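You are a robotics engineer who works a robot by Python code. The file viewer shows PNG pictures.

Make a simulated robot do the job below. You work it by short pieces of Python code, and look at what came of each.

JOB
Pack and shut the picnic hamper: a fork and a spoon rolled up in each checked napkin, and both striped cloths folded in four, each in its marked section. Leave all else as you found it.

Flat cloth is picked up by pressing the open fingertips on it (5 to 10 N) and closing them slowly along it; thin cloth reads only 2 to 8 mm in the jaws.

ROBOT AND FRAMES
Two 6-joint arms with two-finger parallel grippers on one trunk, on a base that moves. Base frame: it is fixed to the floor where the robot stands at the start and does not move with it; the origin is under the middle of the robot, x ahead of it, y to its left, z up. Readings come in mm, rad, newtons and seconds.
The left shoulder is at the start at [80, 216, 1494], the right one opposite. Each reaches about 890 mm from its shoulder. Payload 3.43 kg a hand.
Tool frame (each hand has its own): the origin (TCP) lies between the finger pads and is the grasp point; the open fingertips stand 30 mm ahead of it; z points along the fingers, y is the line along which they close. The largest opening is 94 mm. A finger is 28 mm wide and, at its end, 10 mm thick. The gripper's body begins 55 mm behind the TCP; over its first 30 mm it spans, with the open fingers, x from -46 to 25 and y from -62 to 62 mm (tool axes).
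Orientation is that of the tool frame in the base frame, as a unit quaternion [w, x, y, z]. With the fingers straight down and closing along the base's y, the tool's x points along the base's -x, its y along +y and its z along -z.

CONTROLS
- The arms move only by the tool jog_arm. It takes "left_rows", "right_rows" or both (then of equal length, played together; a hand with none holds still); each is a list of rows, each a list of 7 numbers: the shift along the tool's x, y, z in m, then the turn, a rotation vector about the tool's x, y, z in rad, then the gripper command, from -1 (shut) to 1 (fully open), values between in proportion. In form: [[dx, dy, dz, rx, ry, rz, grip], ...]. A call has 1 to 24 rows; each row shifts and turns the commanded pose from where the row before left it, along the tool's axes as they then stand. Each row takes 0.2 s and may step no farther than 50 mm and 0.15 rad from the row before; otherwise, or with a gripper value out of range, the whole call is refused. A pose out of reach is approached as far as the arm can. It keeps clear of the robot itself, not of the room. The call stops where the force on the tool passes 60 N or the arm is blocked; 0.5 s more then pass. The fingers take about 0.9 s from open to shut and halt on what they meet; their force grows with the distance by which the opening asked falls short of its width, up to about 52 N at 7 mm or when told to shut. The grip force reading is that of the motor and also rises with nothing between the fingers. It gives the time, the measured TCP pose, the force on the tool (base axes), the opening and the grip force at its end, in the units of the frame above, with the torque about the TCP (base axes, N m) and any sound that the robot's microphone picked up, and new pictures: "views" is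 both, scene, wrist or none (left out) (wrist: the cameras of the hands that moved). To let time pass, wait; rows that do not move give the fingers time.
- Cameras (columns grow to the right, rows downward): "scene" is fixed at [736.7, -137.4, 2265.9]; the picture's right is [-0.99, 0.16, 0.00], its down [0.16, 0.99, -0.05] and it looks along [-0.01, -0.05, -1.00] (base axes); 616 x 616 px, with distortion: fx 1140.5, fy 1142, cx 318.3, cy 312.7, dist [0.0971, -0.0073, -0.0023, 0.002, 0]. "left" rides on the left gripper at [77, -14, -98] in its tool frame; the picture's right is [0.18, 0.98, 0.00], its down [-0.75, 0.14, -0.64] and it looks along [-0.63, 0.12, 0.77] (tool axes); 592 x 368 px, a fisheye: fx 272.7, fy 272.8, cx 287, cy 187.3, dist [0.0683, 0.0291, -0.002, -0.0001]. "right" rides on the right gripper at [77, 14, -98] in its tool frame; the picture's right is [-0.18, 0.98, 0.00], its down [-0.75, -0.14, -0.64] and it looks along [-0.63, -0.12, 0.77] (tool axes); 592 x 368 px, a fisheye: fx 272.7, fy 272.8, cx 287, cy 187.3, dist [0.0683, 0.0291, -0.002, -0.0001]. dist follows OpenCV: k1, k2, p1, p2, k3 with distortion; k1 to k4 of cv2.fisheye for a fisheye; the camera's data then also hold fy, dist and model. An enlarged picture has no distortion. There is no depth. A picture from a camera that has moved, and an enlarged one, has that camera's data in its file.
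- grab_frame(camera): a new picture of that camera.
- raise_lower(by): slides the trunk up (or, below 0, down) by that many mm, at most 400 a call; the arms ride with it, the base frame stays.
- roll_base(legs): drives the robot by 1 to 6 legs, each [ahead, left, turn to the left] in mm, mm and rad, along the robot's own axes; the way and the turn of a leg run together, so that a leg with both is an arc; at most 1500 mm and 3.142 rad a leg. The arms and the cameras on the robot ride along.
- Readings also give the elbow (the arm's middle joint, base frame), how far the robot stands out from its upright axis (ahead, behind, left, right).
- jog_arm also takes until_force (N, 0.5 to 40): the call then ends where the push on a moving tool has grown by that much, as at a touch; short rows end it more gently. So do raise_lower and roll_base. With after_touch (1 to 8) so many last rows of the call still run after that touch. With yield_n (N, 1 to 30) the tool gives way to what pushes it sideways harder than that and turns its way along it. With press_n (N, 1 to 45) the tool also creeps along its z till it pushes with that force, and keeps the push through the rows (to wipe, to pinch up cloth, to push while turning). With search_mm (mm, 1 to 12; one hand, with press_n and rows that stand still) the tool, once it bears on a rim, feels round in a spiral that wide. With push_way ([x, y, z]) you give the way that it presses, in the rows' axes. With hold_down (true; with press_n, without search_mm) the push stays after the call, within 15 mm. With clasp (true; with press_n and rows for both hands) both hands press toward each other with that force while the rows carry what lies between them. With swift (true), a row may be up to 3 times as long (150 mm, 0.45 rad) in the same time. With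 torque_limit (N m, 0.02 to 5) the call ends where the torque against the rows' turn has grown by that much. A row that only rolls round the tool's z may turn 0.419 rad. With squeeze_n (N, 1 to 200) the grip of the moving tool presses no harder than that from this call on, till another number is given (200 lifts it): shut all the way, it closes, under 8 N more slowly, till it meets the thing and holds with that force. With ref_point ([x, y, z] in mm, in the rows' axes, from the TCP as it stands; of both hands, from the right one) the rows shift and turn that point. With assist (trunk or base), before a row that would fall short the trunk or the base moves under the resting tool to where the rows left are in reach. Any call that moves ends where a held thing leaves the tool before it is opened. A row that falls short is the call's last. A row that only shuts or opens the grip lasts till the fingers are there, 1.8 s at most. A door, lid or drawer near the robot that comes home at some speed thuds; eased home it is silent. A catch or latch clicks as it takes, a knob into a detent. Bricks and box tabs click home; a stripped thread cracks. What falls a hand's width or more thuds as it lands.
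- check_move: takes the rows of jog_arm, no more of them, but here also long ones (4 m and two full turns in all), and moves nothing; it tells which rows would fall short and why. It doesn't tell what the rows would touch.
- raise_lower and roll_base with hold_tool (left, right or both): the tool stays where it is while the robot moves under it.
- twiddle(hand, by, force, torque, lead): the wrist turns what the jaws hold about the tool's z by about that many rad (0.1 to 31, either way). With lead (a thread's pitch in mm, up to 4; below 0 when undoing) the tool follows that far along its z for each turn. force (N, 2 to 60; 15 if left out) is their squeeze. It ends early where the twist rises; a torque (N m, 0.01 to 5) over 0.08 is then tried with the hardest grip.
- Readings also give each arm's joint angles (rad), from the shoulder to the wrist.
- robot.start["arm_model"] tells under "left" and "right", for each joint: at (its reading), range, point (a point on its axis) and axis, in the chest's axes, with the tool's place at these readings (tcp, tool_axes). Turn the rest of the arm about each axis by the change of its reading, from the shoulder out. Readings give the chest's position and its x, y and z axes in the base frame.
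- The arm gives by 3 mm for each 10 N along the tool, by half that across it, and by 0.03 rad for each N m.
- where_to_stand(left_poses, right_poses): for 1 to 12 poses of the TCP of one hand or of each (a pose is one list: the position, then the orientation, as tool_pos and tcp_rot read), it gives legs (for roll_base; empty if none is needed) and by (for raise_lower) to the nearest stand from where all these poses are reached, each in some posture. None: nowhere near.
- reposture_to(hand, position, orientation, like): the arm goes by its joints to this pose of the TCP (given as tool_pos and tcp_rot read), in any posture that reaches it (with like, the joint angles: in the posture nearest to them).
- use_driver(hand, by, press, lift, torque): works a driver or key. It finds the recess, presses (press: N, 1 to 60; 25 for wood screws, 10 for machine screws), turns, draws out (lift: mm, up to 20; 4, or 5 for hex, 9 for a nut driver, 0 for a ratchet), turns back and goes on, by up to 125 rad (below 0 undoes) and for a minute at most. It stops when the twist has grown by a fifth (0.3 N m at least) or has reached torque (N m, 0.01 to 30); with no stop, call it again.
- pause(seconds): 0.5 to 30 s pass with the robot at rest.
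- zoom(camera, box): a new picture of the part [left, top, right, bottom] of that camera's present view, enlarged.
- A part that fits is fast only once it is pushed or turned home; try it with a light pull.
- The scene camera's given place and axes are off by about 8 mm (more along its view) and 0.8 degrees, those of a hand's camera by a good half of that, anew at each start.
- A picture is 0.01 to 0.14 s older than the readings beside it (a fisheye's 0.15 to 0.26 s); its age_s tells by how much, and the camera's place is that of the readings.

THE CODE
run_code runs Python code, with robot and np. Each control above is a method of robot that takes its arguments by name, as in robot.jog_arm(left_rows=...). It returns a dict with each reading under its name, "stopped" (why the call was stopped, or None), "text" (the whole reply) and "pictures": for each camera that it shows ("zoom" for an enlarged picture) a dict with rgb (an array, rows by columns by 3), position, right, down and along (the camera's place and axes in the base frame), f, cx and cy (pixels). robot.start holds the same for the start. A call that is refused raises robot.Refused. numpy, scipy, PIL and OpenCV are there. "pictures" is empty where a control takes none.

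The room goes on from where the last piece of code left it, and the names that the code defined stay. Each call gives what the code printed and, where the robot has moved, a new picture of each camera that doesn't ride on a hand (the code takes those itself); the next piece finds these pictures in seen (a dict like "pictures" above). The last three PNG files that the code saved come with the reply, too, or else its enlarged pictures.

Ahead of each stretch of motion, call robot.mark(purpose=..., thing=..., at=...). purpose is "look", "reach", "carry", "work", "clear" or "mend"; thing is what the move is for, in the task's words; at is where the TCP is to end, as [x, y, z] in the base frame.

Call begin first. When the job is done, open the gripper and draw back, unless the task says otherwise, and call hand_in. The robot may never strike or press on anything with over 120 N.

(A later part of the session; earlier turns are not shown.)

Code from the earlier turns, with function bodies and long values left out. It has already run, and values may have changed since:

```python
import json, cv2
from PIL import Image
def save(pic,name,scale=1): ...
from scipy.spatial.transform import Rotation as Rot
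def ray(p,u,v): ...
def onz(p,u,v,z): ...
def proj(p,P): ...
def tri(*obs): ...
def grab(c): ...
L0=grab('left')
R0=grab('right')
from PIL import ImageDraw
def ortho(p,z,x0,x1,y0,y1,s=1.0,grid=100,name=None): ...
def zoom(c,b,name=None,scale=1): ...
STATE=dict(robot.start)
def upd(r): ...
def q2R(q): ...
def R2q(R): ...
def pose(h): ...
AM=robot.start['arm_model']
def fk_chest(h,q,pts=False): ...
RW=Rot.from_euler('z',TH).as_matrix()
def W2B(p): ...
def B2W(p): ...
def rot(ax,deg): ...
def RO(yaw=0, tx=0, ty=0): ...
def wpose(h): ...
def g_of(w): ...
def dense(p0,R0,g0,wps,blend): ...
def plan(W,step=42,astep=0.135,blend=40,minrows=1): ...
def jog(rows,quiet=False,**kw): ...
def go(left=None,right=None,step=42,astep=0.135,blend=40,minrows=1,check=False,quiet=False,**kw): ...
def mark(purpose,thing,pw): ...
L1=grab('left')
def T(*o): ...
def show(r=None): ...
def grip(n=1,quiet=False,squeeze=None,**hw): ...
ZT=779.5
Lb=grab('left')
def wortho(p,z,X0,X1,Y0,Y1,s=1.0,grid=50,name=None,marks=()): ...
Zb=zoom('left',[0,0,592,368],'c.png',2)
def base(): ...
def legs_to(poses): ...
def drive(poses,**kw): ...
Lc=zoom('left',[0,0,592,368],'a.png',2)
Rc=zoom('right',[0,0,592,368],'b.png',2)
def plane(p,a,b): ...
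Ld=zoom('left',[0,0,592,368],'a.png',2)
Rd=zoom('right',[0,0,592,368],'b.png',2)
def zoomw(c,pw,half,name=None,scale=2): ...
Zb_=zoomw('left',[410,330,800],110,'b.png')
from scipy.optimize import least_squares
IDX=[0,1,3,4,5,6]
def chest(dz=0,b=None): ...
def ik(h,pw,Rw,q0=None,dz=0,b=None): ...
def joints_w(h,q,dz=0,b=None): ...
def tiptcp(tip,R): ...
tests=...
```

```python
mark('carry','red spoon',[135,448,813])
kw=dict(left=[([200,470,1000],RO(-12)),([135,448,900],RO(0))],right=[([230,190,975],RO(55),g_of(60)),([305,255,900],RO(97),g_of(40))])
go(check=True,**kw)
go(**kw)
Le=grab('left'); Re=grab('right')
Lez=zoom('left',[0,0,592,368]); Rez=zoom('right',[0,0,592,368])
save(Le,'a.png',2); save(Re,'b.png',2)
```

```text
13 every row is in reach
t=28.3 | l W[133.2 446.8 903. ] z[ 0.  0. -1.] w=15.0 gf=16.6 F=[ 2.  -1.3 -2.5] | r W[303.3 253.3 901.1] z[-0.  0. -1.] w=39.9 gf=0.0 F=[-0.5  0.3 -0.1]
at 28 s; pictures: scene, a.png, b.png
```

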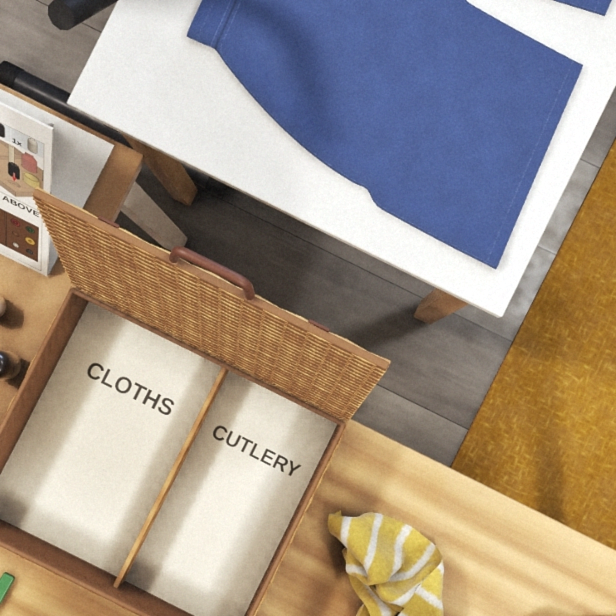

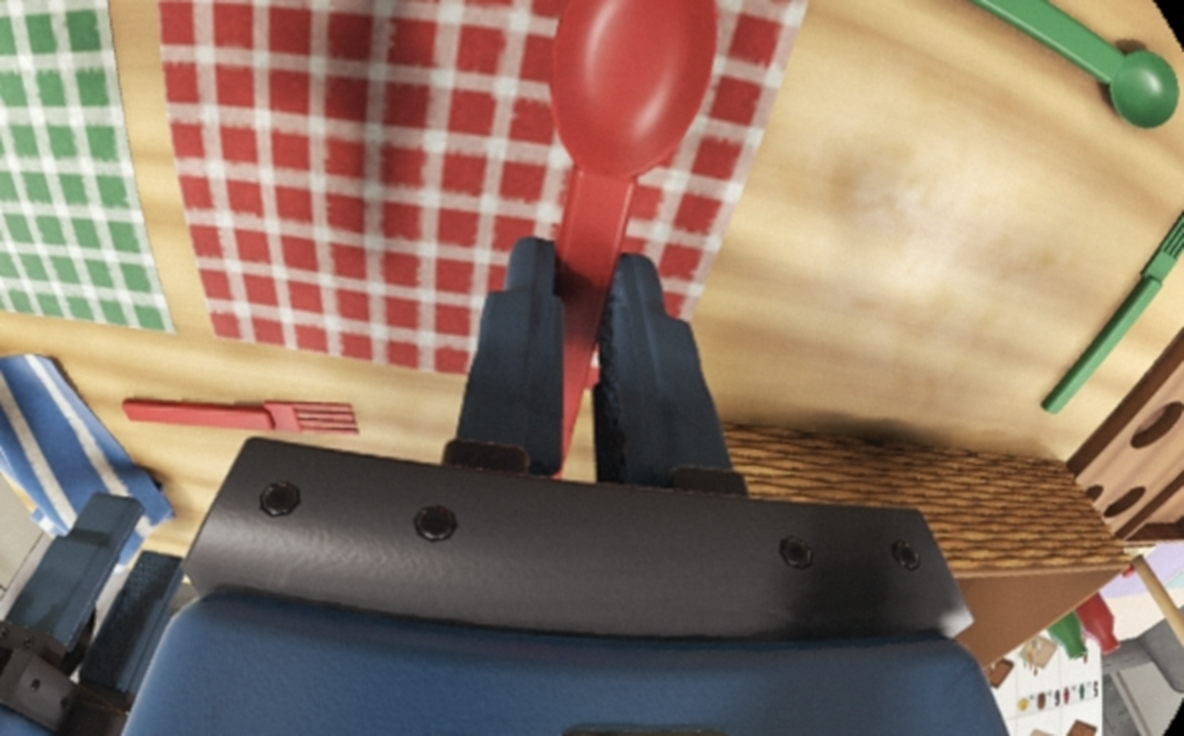

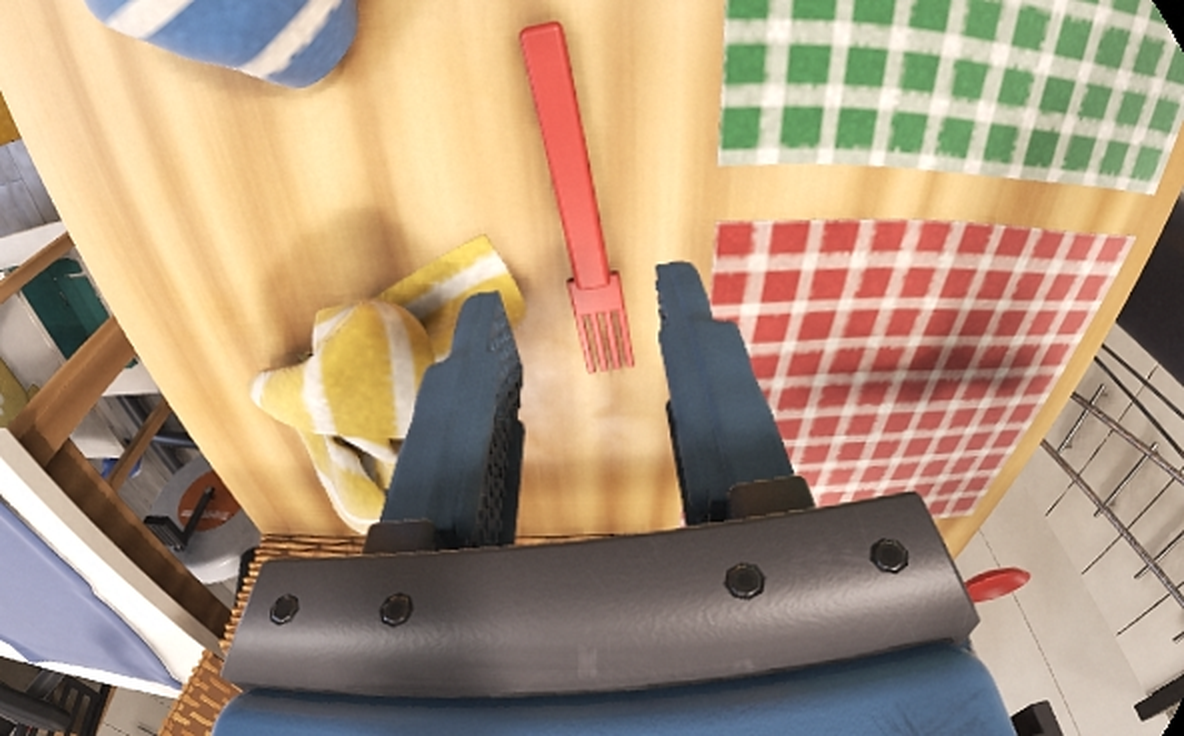

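```python
def orth_arr(p,z,X0,X1,Y0,Y1,s):
    return np.array(wortho(p,z,X0,X1,Y0,Y1,s,grid=0))
CAL={'left':np.zeros(6),'right':np.zeros(6),'scene':np.zeros(6)}
def corr(p,d):
    Rm=np.stack([p['right'],p['down'],p['along']],1).astype(float); U,_,Vt=np.linalg.svd(Rm); Rm=U@Vt
    R2=Rm@Rot.from_rotvec(d[:3]).as_matrix(); q=dict(p)
    q['position']=np.array(p['position'])+Rm@d[3:]; q['right'],q['down'],q['along']=R2.T; return q
views=[('left',L0),('left',L1),('left',Lb),('left',Zb),('left',Lc),('left',Ld),('left',Le),('left',Lez),('right',Rc),('right',Rd),('right',Re),('right',Rez)]
X0,X1,Y0,Y1,s=-50,300,-60,560,2.0
def feat(im):
    g=im.astype(np.float32); g=g.min(2)/(g.max(2)+10); return cv2.GaussianBlur(g,(0,0),2)
obs=[]
OI=[feat(orth_arr(p,ZT+1,X0,X1,Y0,Y1,s)) for c,p in views]
ref=OI[5]; pts=[(x,y) for x in np.linspace(22,222,6) for y in list(np.linspace(10,215,6))+list(np.linspace(292,492,6))]
hw=44;sr=24
for j,(x,y) in enumerate(pts):
    r=int((X1-x)*s);c=int((Y1-y)*s); t=ref[r-hw:r+hw,c-hw:c+hw]
    if y>380 and x<75: continue
    for i,(cam,p) in enumerate(views):
        a=OI[i][r-hw-sr:r+hw+sr,c-hw-sr:c+hw+sr]
        m=cv2.matchTemplate(a,t,cv2.TM_CCOEFF_NORMED); k=np.unravel_index(m.argmax(),m.shape)
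        if m.max()>0.85 and 0<k[0]<2*sr and 0<k[1]<2*sr:
            P=[X1-(r+k[0]-sr)/s,Y1-(c+k[1]-sr)/s,ZT+1]; u,v=proj(p,W2B(P)); obs.append((i,j,u,v))
print([sum(o[0]==i for o in obs) for i in range(len(views))])
J=sorted(set(o[1] for o in obs))
rays={}
for i,(cam,p) in enumerate(views):
    oo=[o for o in obs if o[0]==i]
    if oo:
        Rm=np.stack([p['right'],p['down'],p['along']],1)
        rays[i]=(np.array([o[1] for o in oo]),np.array([np.linalg.solve(Rm,ray(p,o[2],o[3])[1]) for o in oo]))
def res(x,ret=False):
    cal={'left':x[:6],'right':x[6:12]}; z=ZT+1+x[12]; Ps=[];Js=[];Is=[]
    for i,(jj,dc) in rays.items():
        q=corr(views[i][1],cal[views[i][0]]); d=dc@np.stack([q['right'],q['down'],q['along']]); P=q['position']+d*((z-q['position'][2])/d[:,2])[:,None]
        Ps.append(P[:,:2]);Js.append(jj);Is+= [i]*len(jj)
    P=np.concatenate(Ps);jj=np.concatenate(Js); M=np.zeros((len(pts),2));n=np.zeros(len(pts)); np.add.at(M,jj,P);np.add.at(n,jj,1)
    e=P-(M/np.maximum(n,1)[:,None])[jj]
    if ret: return e,np.array(Is)
    pri=np.r_[x[:3]/0.008,x[3:6]/4,x[6:9]/0.008,x[9:12]/4,x[12]/1.0]
    return np.r_[e.ravel(),pri*2]
print('before',np.sqrt((res(np.zeros(13),True)[0]**2).mean()))
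sol=least_squares(res,np.zeros(13),loss='soft_l1',x_scale=[.01]*3+[4]*3+[.01]*3+[4]*3+[1]); e,Is=res(sol.x,True)
print('after',np.sqrt((e**2).mean()),sol.x.round(4))
for i in rays: print(i,e[Is==i].mean(0).round(1),e[Is==i].std(0).round(1))
```

```text
[37, 25, 44, 58, 56, 66, 21, 38, 17, 40, 27, 39]
before 4.2852474985870534
after 1.2454611834568483 [ 2.8000e-03  1.4000e-02  1.9000e-03 -3.9258e+00  2.0770e+00  1.2735e+00
 -2.1000e-03  1.3800e-02 -1.1000e-03 -6.3640e+00 -6.4875e+00  2.3111e+00
  1.3410e-01]
0 [ 0.1 -0.7] [0.3 0.4]
1 [0.5 0.6] [2.6 3.5]
2 [-0.1 -0.1] [0.4 0.6]
3 [0.2 0.5] [1.3 2. ]
4 [ 0.2 -1. ] [0.8 1.2]
5 [-0.1 -0.6] [0.7 1. ]
6 [0.4 0.8] [0.6 0.3]
7 [0.2 1. ] [0.9 0.6]
8 [-1.3 -0.2] [0.8 0.4]
9 [-0.8 -0. ] [0.8 0.4]
10 [0.1 0.5] [0.5 0.5]
11 [0.2 0.4] [0.4 0.6]
at 28 s; pictures: none, as the robot has not moved
```

```python
CAL['left']=sol.x[:6].copy(); CAL['right']=sol.x[6:12].copy()
def grab(c): return corr(robot.grab_frame(camera=c)['pictures'][c],CAL[c])
def zoom(c,b,name=None,scale=1):
    p=corr(robot.zoom(camera=c,box=[int(x) for x in b])['pictures']['zoom'],CAL[c])
    if name: save(p,name,scale)
    return p
def wide(c,name=None):
    H,Wd=(616,616) if c=='scene' else (368,592)
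    return zoom(c,[0,0,Wd,H],name,2)
def overlay(p,ptsB,name,scale=2):
    I=Image.fromarray(p['rgb']).resize((p['rgb'].shape[1]*scale,p['rgb'].shape[0]*scale),Image.LANCZOS); d=ImageDraw.Draw(I)
    for P in ptsB:
        u,v=(proj(p,P)+0.5)*scale; d.ellipse([u-3,v-3,u+3,v+3],outline=(255,255,0))
    I.save(name); return I
ims=[]
for h in('left','right'):
    p,R=pose(h); w=STATE[h+'_gripper_width']; Z=zoom(h,[220,80,380,240])
    ims.append(overlay(Z,[p+R@[sx*14,sy*w/2,30] for sx in(1,-1) for sy in(1,-1)],'t.png',1))
I=Image.new('RGB',(1184,592)); I.paste(ims[0],(0,0)); I.paste(ims[1],(592,0)); I.save('a.png')
wortho(grab('right'),ZT+9,240,370,150,370,4,grid=10,name='b.png')
wortho(wide('left'),ZT+2,-50,330,220,900,1.7,grid=50,name='c.png')
```

```text
at 28 s; pictures: a.png, b.png, c.png
```

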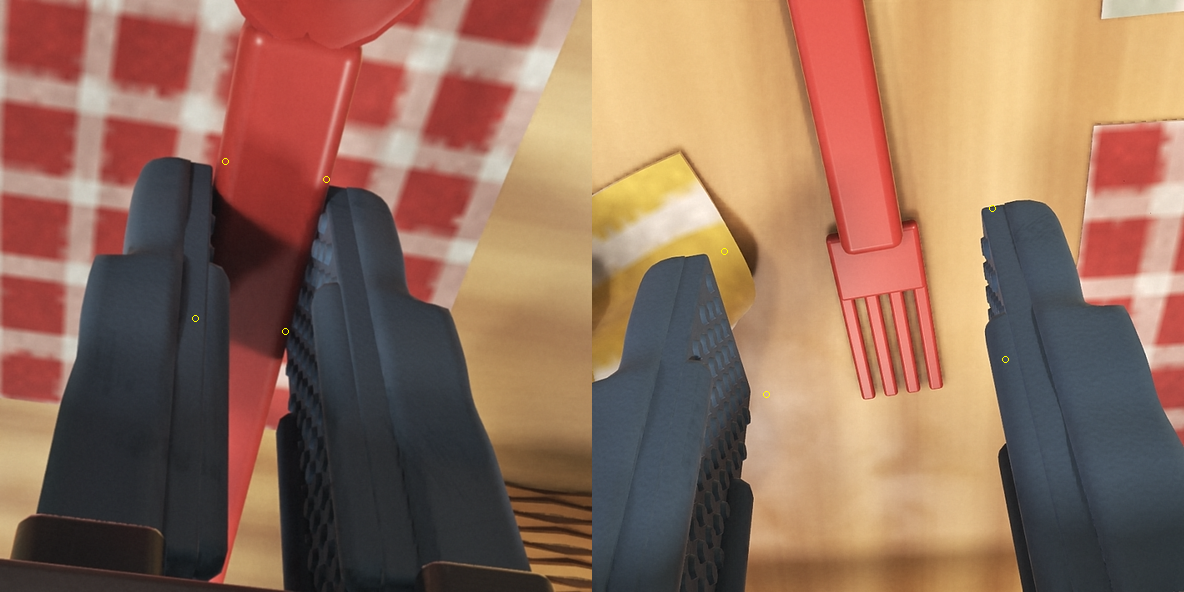

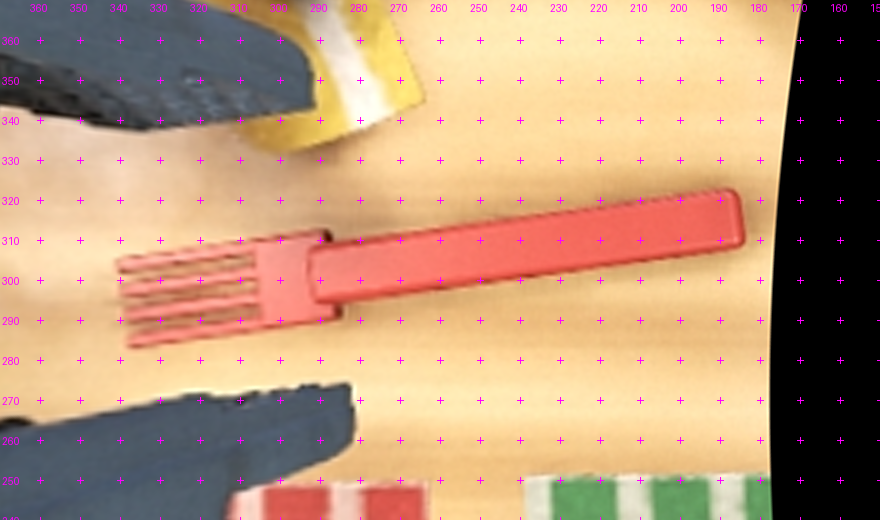

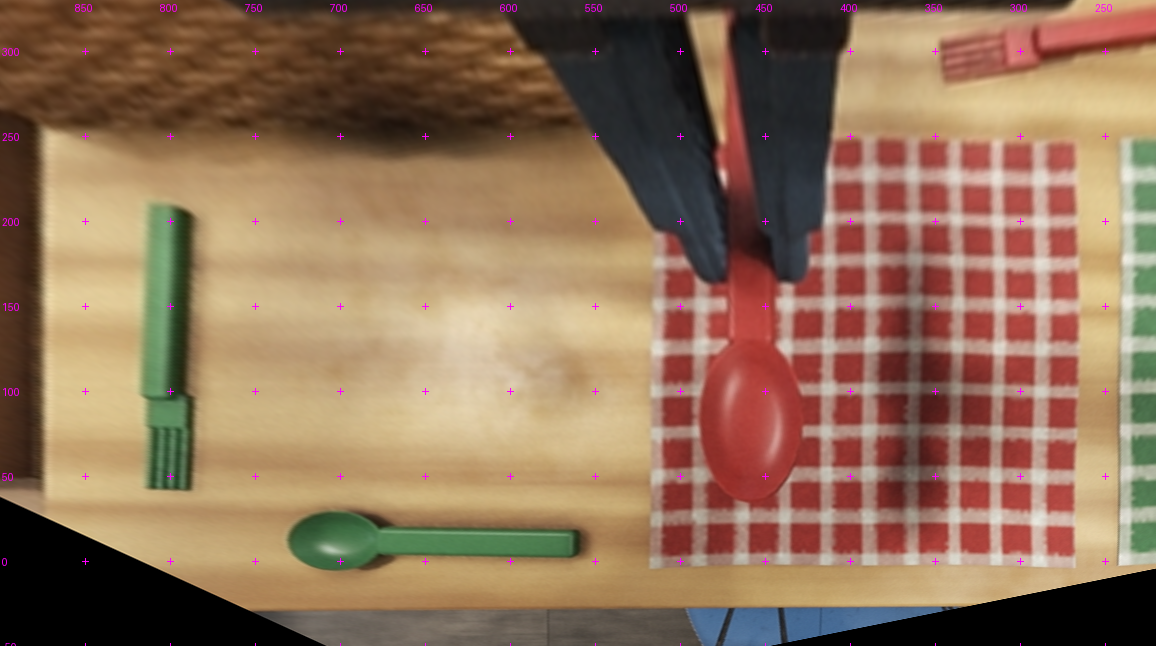

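```python
FT=[]
for h,uv in(('left',(271.5,176)),('right',(253,230))):
    p,R=pose(h); Zr=robot.zoom(camera=h,box=[220,80,380,240])['pictures']['zoom']; FT.append((h,Zr,p+R@[13.5,0,30],np.array(uv)))
def res2(x):
    r=[res(x)]
    for h,Zr,P,uv in FT:
        d=x[:6] if h=='left' else x[6:12]
        r.append((proj(corr(Zr,d),P)-uv)*145/Zr['f']*np.array([12,5]))
    return np.concatenate(r)
s2=least_squares(res2,sol.x,loss='soft_l1',f_scale=2,x_scale=[.01]*3+[4]*3+[.01]*3+[4]*3+[1]); e,Is=res(s2.x,True)
print(np.sqrt((e**2).mean()),s2.x.round(4),res2(s2.x)[-4:].round(1))
CAL['left']=s2.x[:6].copy(); CAL['right']=s2.x[6:12].copy()
def PW(p,u,v,z,sc=2): return B2W(onz(p,(u+.5)/sc-.5,(v+.5)/sc-.5,z))
Rn=grab('right'); a=PW(Rn,540,24,ZT+9); b=PW(Rn,595,286,ZT+9); tip=PW(Rn,611,370,ZT+3); print(a,b,tip)
```

```text
1.2587561535338312 [ 2.4000e-03  1.3100e-02  1.9000e-03 -3.3374e+00  1.9632e+00  1.1345e+00
 -2.2000e-03  1.1100e-02 -3.0000e-03 -4.5723e+00 -6.2730e+00  2.2678e+00
  1.7230e-01] [ 0.8 -1.7  4.   1. ]
[314.30385208 184.61739234 788.5       ] [299.36878266 292.23108    788.5       ] [292.71393697 345.21627543 782.5       ]
at 28 s; pictures: 058_zoom.png, 059_zoom.png
```

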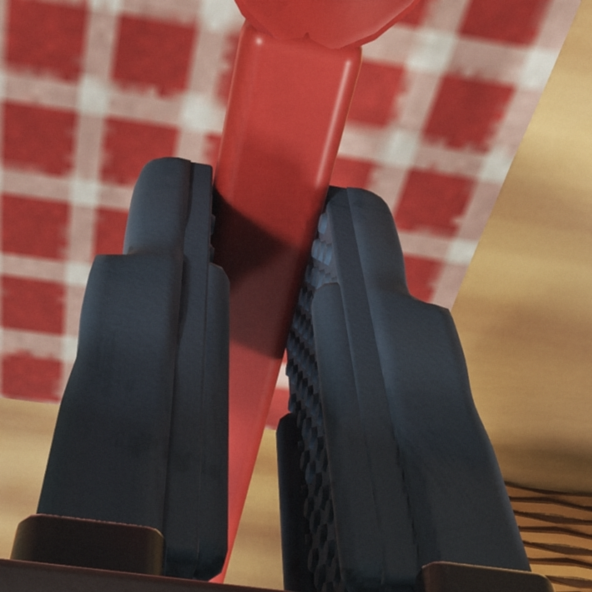

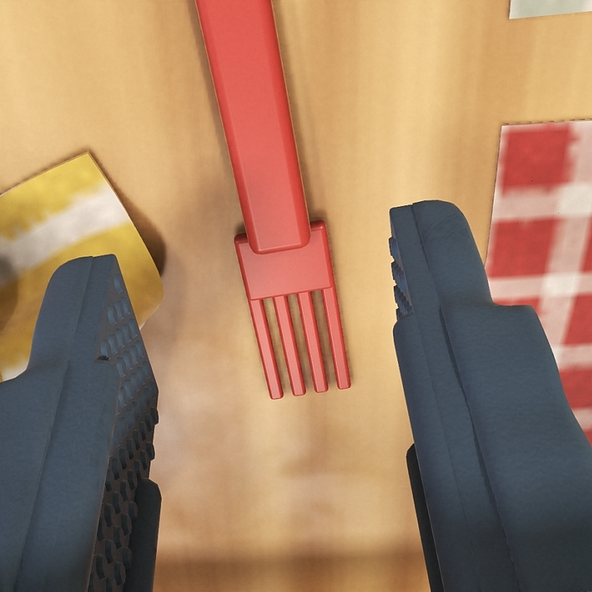

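```python
r=robot.grab_frame(camera='left'); print(r.keys()); print(r['text'][:500])
```

```text
dict_keys(['stopped', 'text', 'taken', 'pictures'])
taken
at 28 s; pictures: none, as the robot has not moved
```

```python
MOUNT={}
for h,P0 in(('left',L0),('right',R0)):
    p=np.array(robot.start[h+'_tool_pos']); R=q2R(robot.start[h+'_tcp_rot'])
    Rm=np.stack([P0['right'],P0['down'],P0['along']],1); U,_,Vt=np.linalg.svd(Rm); Rm=U@Vt
    MOUNT[h]=(R.T@(P0['position']-p),R.T@Rm)
def refresh(hs=('left','right')):
    for h in hs:
        P0=robot.grab_frame(camera=h)['pictures'][h]
        Rm=np.stack([P0['right'],P0['down'],P0['along']],1); U,_,Vt=np.linalg.svd(Rm); Rm=U@Vt
        R=Rm@MOUNT[h][1].T; STATE[h+'_tool_pos']=list(P0['position']-R@MOUNT[h][0]); STATE[h+'_tcp_rot']=R2q(R)
refresh(); show(); print(MOUNT['left'][0],MOUNT['right'][0])
```

```text
t=28.3 | l W[132.6 446.6 903.1] z[ 0. -0. -1.] w=15.0 gf=16.6 F=[ 2.  -1.3 -2.5] | r W[304.4 253.  901.1] z[-0.    0.01 -1.  ] w=39.9 gf=0.0 F=[-0.5  0.3 -0.1] 
[ 76.47772727 -14.14750296 -97.22523022] [ 78.33064337  15.24336936 -98.3       ]
at 28 s; pictures: none, as the robot has not moved
```

```python
MOUNT['left']=(np.array([77.,-14,-98]),MOUNT['left'][1]); MOUNT['right']=(np.array([77.,14,-98]),MOUNT['right'][1])
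refresh(); show()
mark('carry','red spoon',[133,449,813])
go(left=[([133,449,830],RO(0)),([133,449,813.5],RO(0))],right=[([305.2,250,830],RO(97.9),g_of(34)),([305.2,250,811.5],RO(97.9),g_of(34))],step=18)
mark('reach','red fork',[305,250,811])
grip(left=32,right=0,squeeze=20)
refresh()
mark('carry','red fork',[130,449,860])
go(left=[([133,452,880],RO(0)),([70,650,910],RO(20),g_of(40))],right=[([300,250,860],RO(97)),([200,300,880],RO(45))])
Lf=wide('left','a.png'); Rf=wide('right','b.png')
```

```text
t=28.3 | l W[133.2 446.5 902.4] z[ 0. -0. -1.] w=15.0 gf=16.6 F=[ 2.  -1.3 -2.5] | r W[303.3 251.6 901.4] z[-0.    0.01 -1.  ] w=39.9 gf=0.0 F=[-0.5  0.3 -0.1] 
t=30.5 | l W[133.5 449.3 814.3] z[ 0.  0. -1.] w=15.0 gf=16.8 F=[-0.   0.7 -0.3] | r W[306.1 251.5 811. ] z[ 0.01  0.   -1.  ] w=34.6 gf=0.0 F=[-0.6  1.8  1.1] 
t=32.1 | l W[132.7 448.9 814. ] z[ 0.  0. -1.] w=32.2 gf=0.1 F=[0.  0.3 0.6] | r W[306.7 252.  811.3] z[ 0.01  0.   -1.  ] w=15.0 gf=17.6 F=[-0.7  2.   1.6] 
   {'left_mean force': [0.3, -0.22, 0.36], 'right_mean force': [1.76, -0.75, 1.02]}
t=34.6 | l W[ 71.6 650.4 912. ] z[-0.01  0.   -1.  ] w=40.2 gf=0.1 F=[-1.3 -1.3 -1.5] | r W[200.  301.  879.5] z[ 0. -0. -1.] w=15.0 gf=17.8 F=[-0.1  0.8 -0.1]
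at 35 s; pictures: scene, a.png, b.png
```

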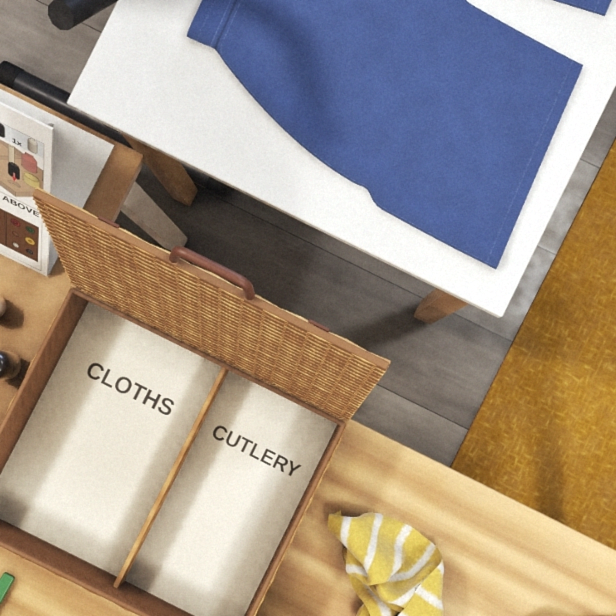

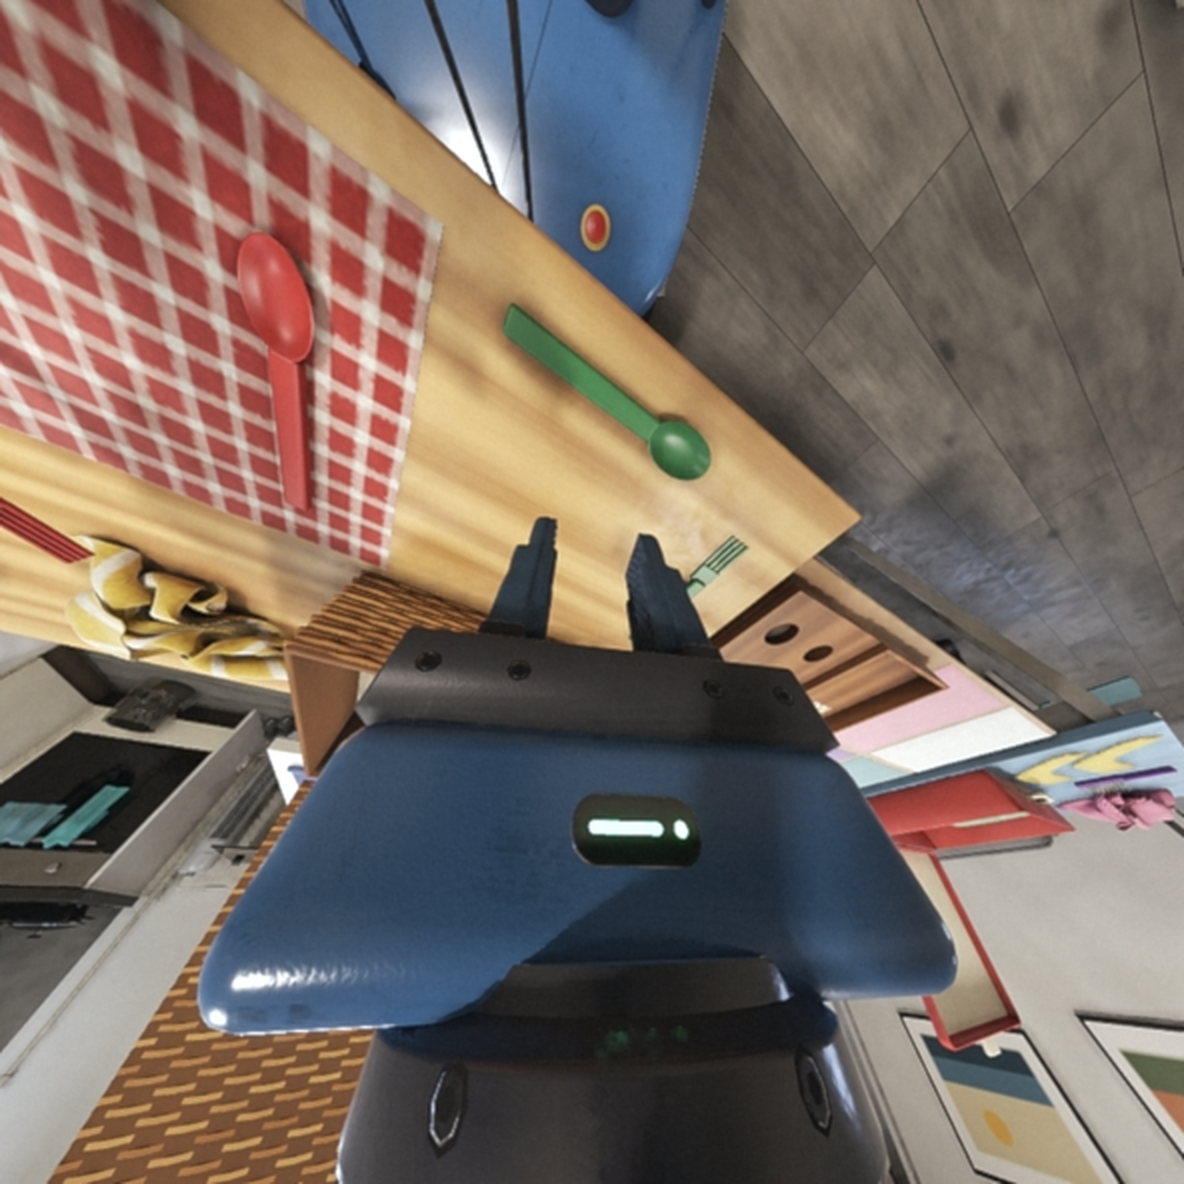

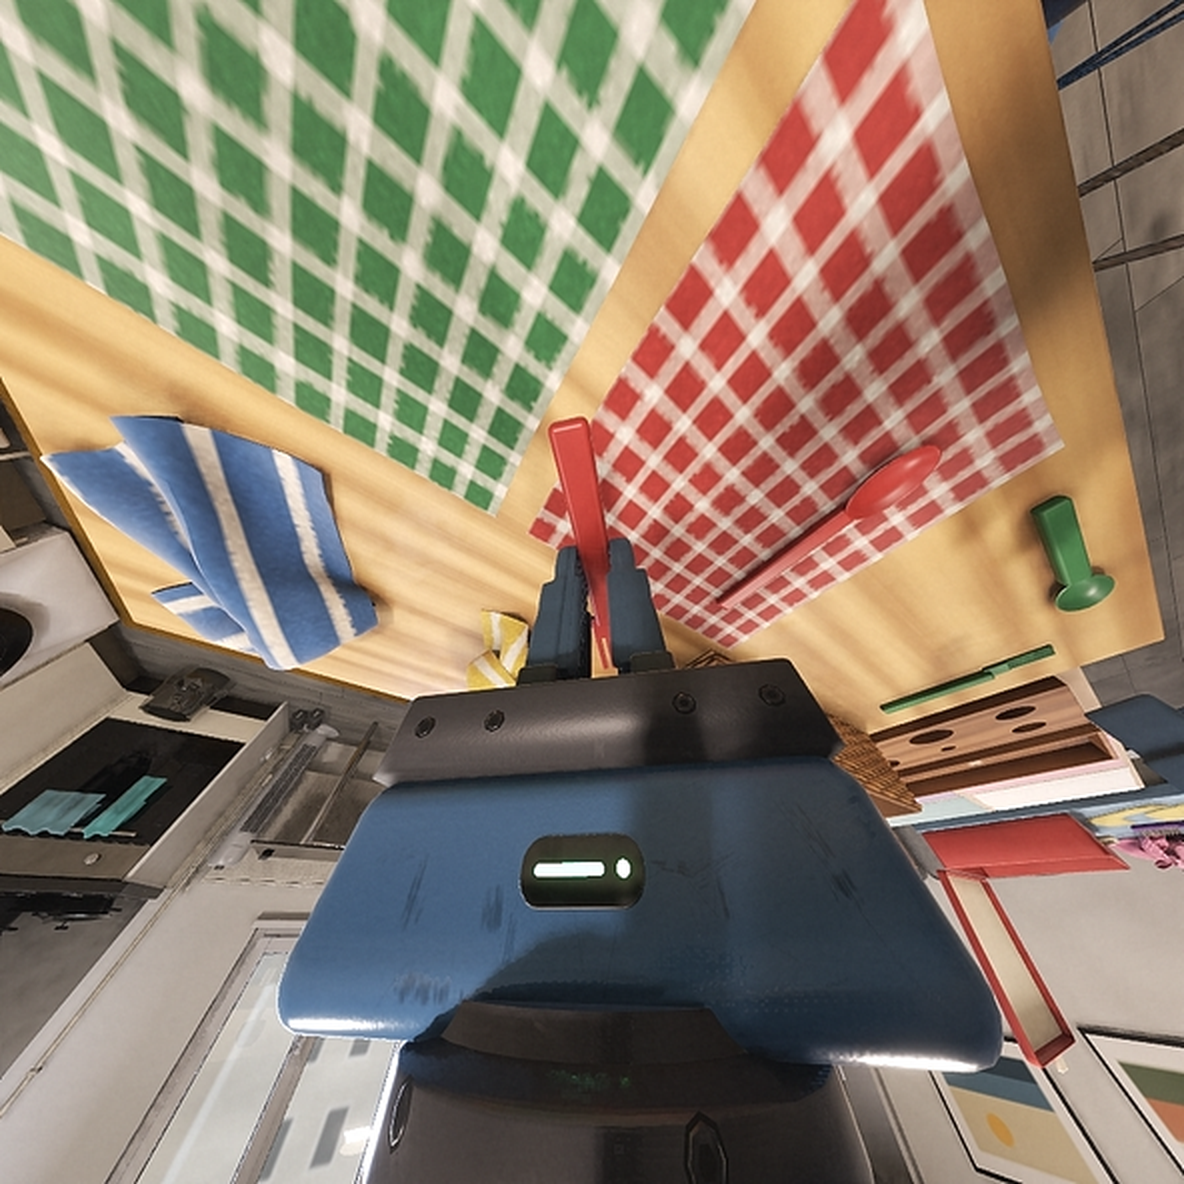

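```python
Zs1=zoomw('right',[120,449,785],100,'a.png'); Zs2=zoomw('left',[120,449,785],100,'b.png')
wortho(Zs2,ZT+11,20,230,400,530,4,grid=10,name='c.png')
```

```text
at 35 s; pictures: a.png, b.png, c.png
```

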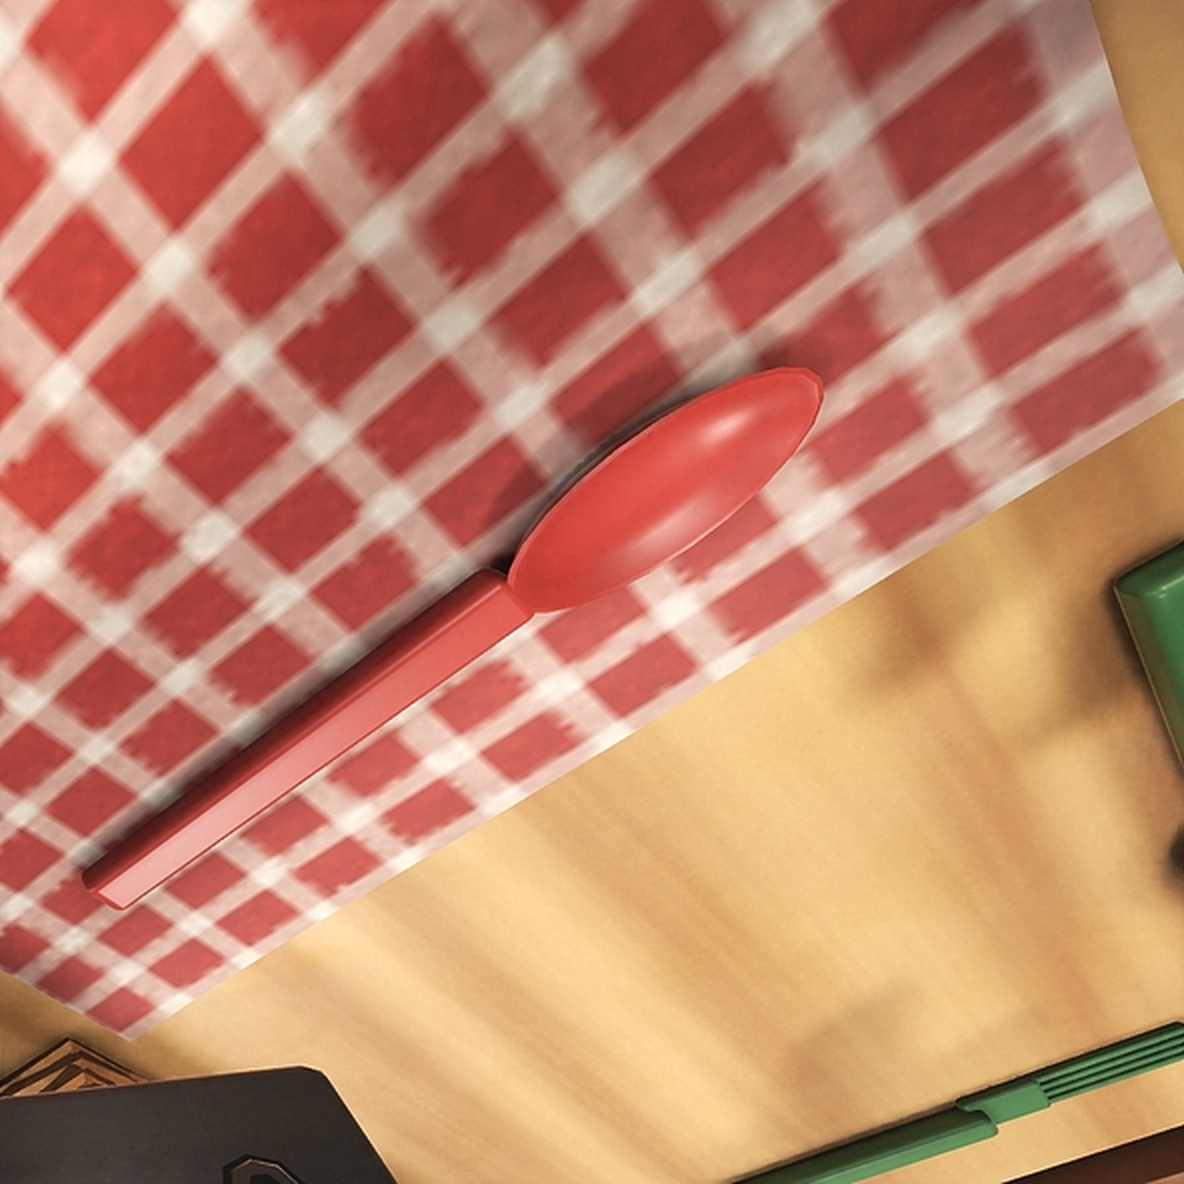

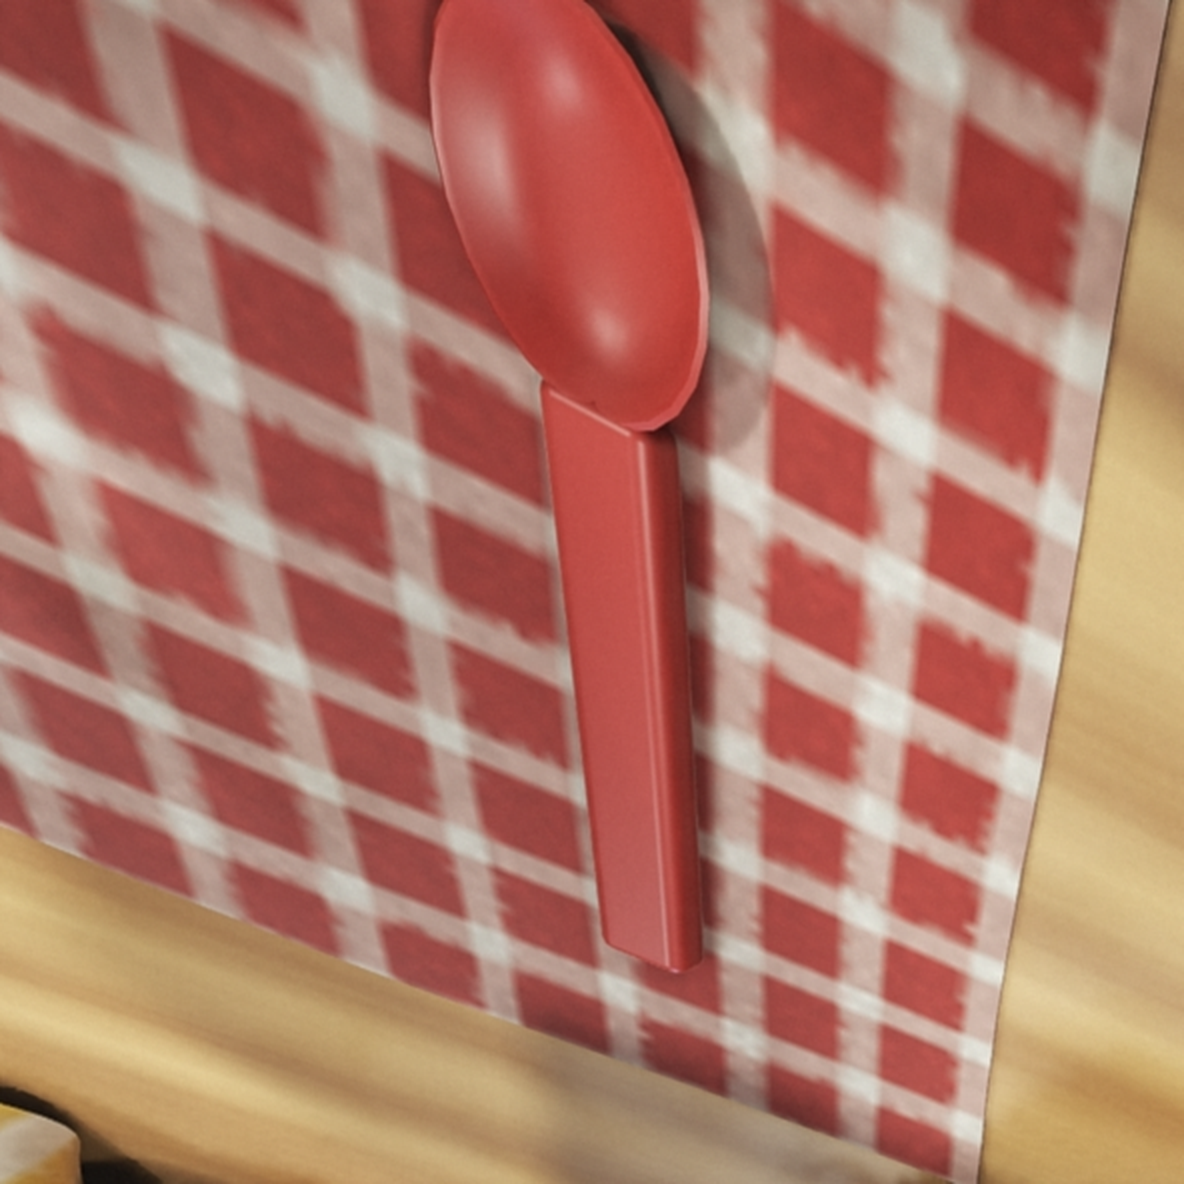

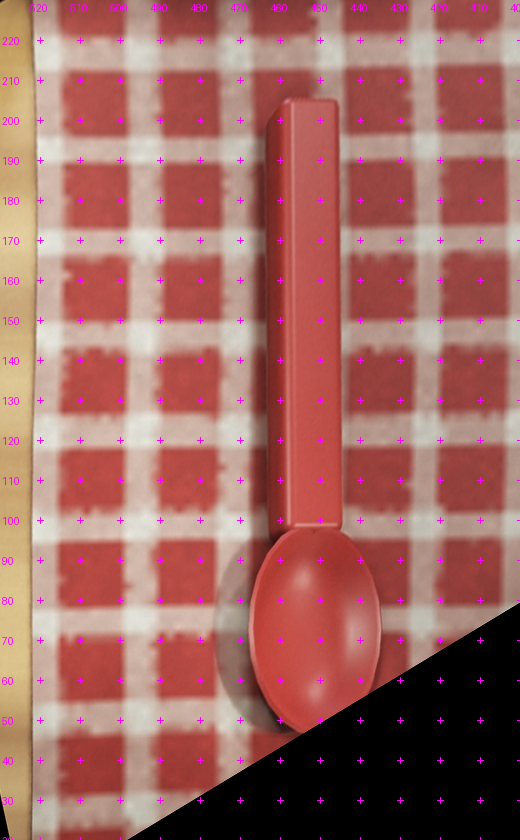

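```python
Zg=zoomw('left',[10,640,785],120); wortho(Zg,ZT+8,-30,60,540,750,5,grid=10,name='a.png')
wortho(corr(Lez,CAL['left']),ZT+8,20,230,750,850,4,grid=10,name='b.png')
```

```text
at 35 s; pictures: a.png, b.png
```

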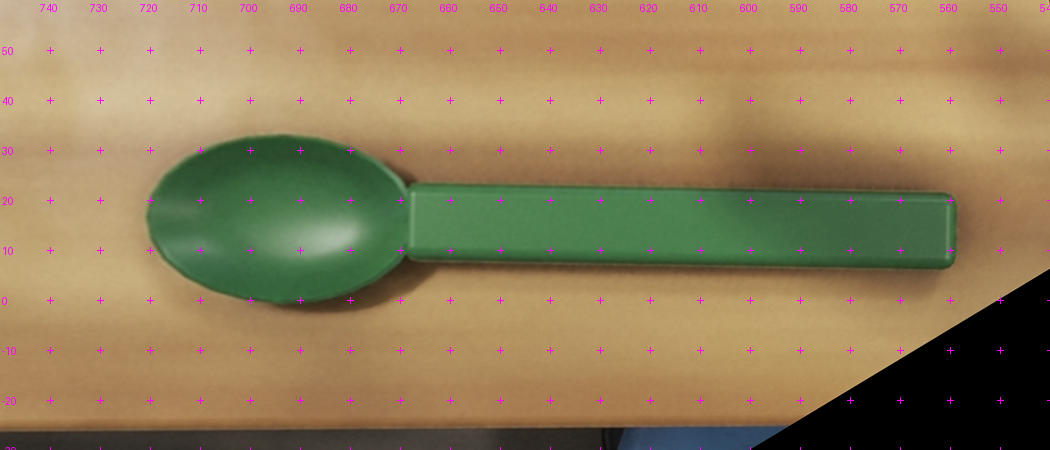

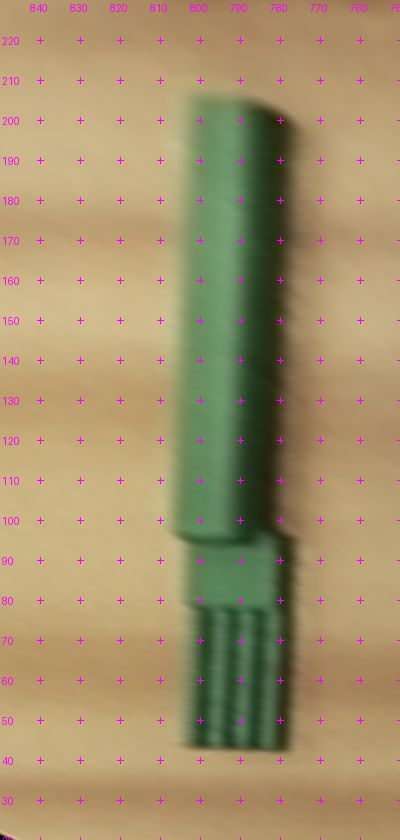

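```python
refresh()
mark('carry','red fork',[111.5,449.5,821.5])
go(right=[([140,400,865],RO(12)),([111.5,449.5,840],RO(0))],step=30)
refresh(); show()
Zr=zoom('right',[150,0,450,260],'a.png',2)
Zl=zoomw('left',[120,449,795],100,'b.png')
```

```text
t=36.6 | l W[ 71.3 650.4 912. ] z[-0.01  0.   -1.  ] w=40.2 gf=0.1 F=[-1.4 -1.3 -1.8] | r W[110.6 451.6 839.8] z[-0.01  0.   -1.  ] w=15.0 gf=18.6 F=[-1.   1.2 -0.5] 
t=36.6 | l W[ 71.3 650.2 911.3] z[-0.  0. -1.] w=40.2 gf=0.1 F=[-1.4 -1.3 -1.8] | r W[111.4 450.2 840.4] z[-0.  0. -1.] w=15.0 gf=18.6 F=[-1.   1.2 -0.5]
at 37 s; pictures: scene, a.png, b.png
```

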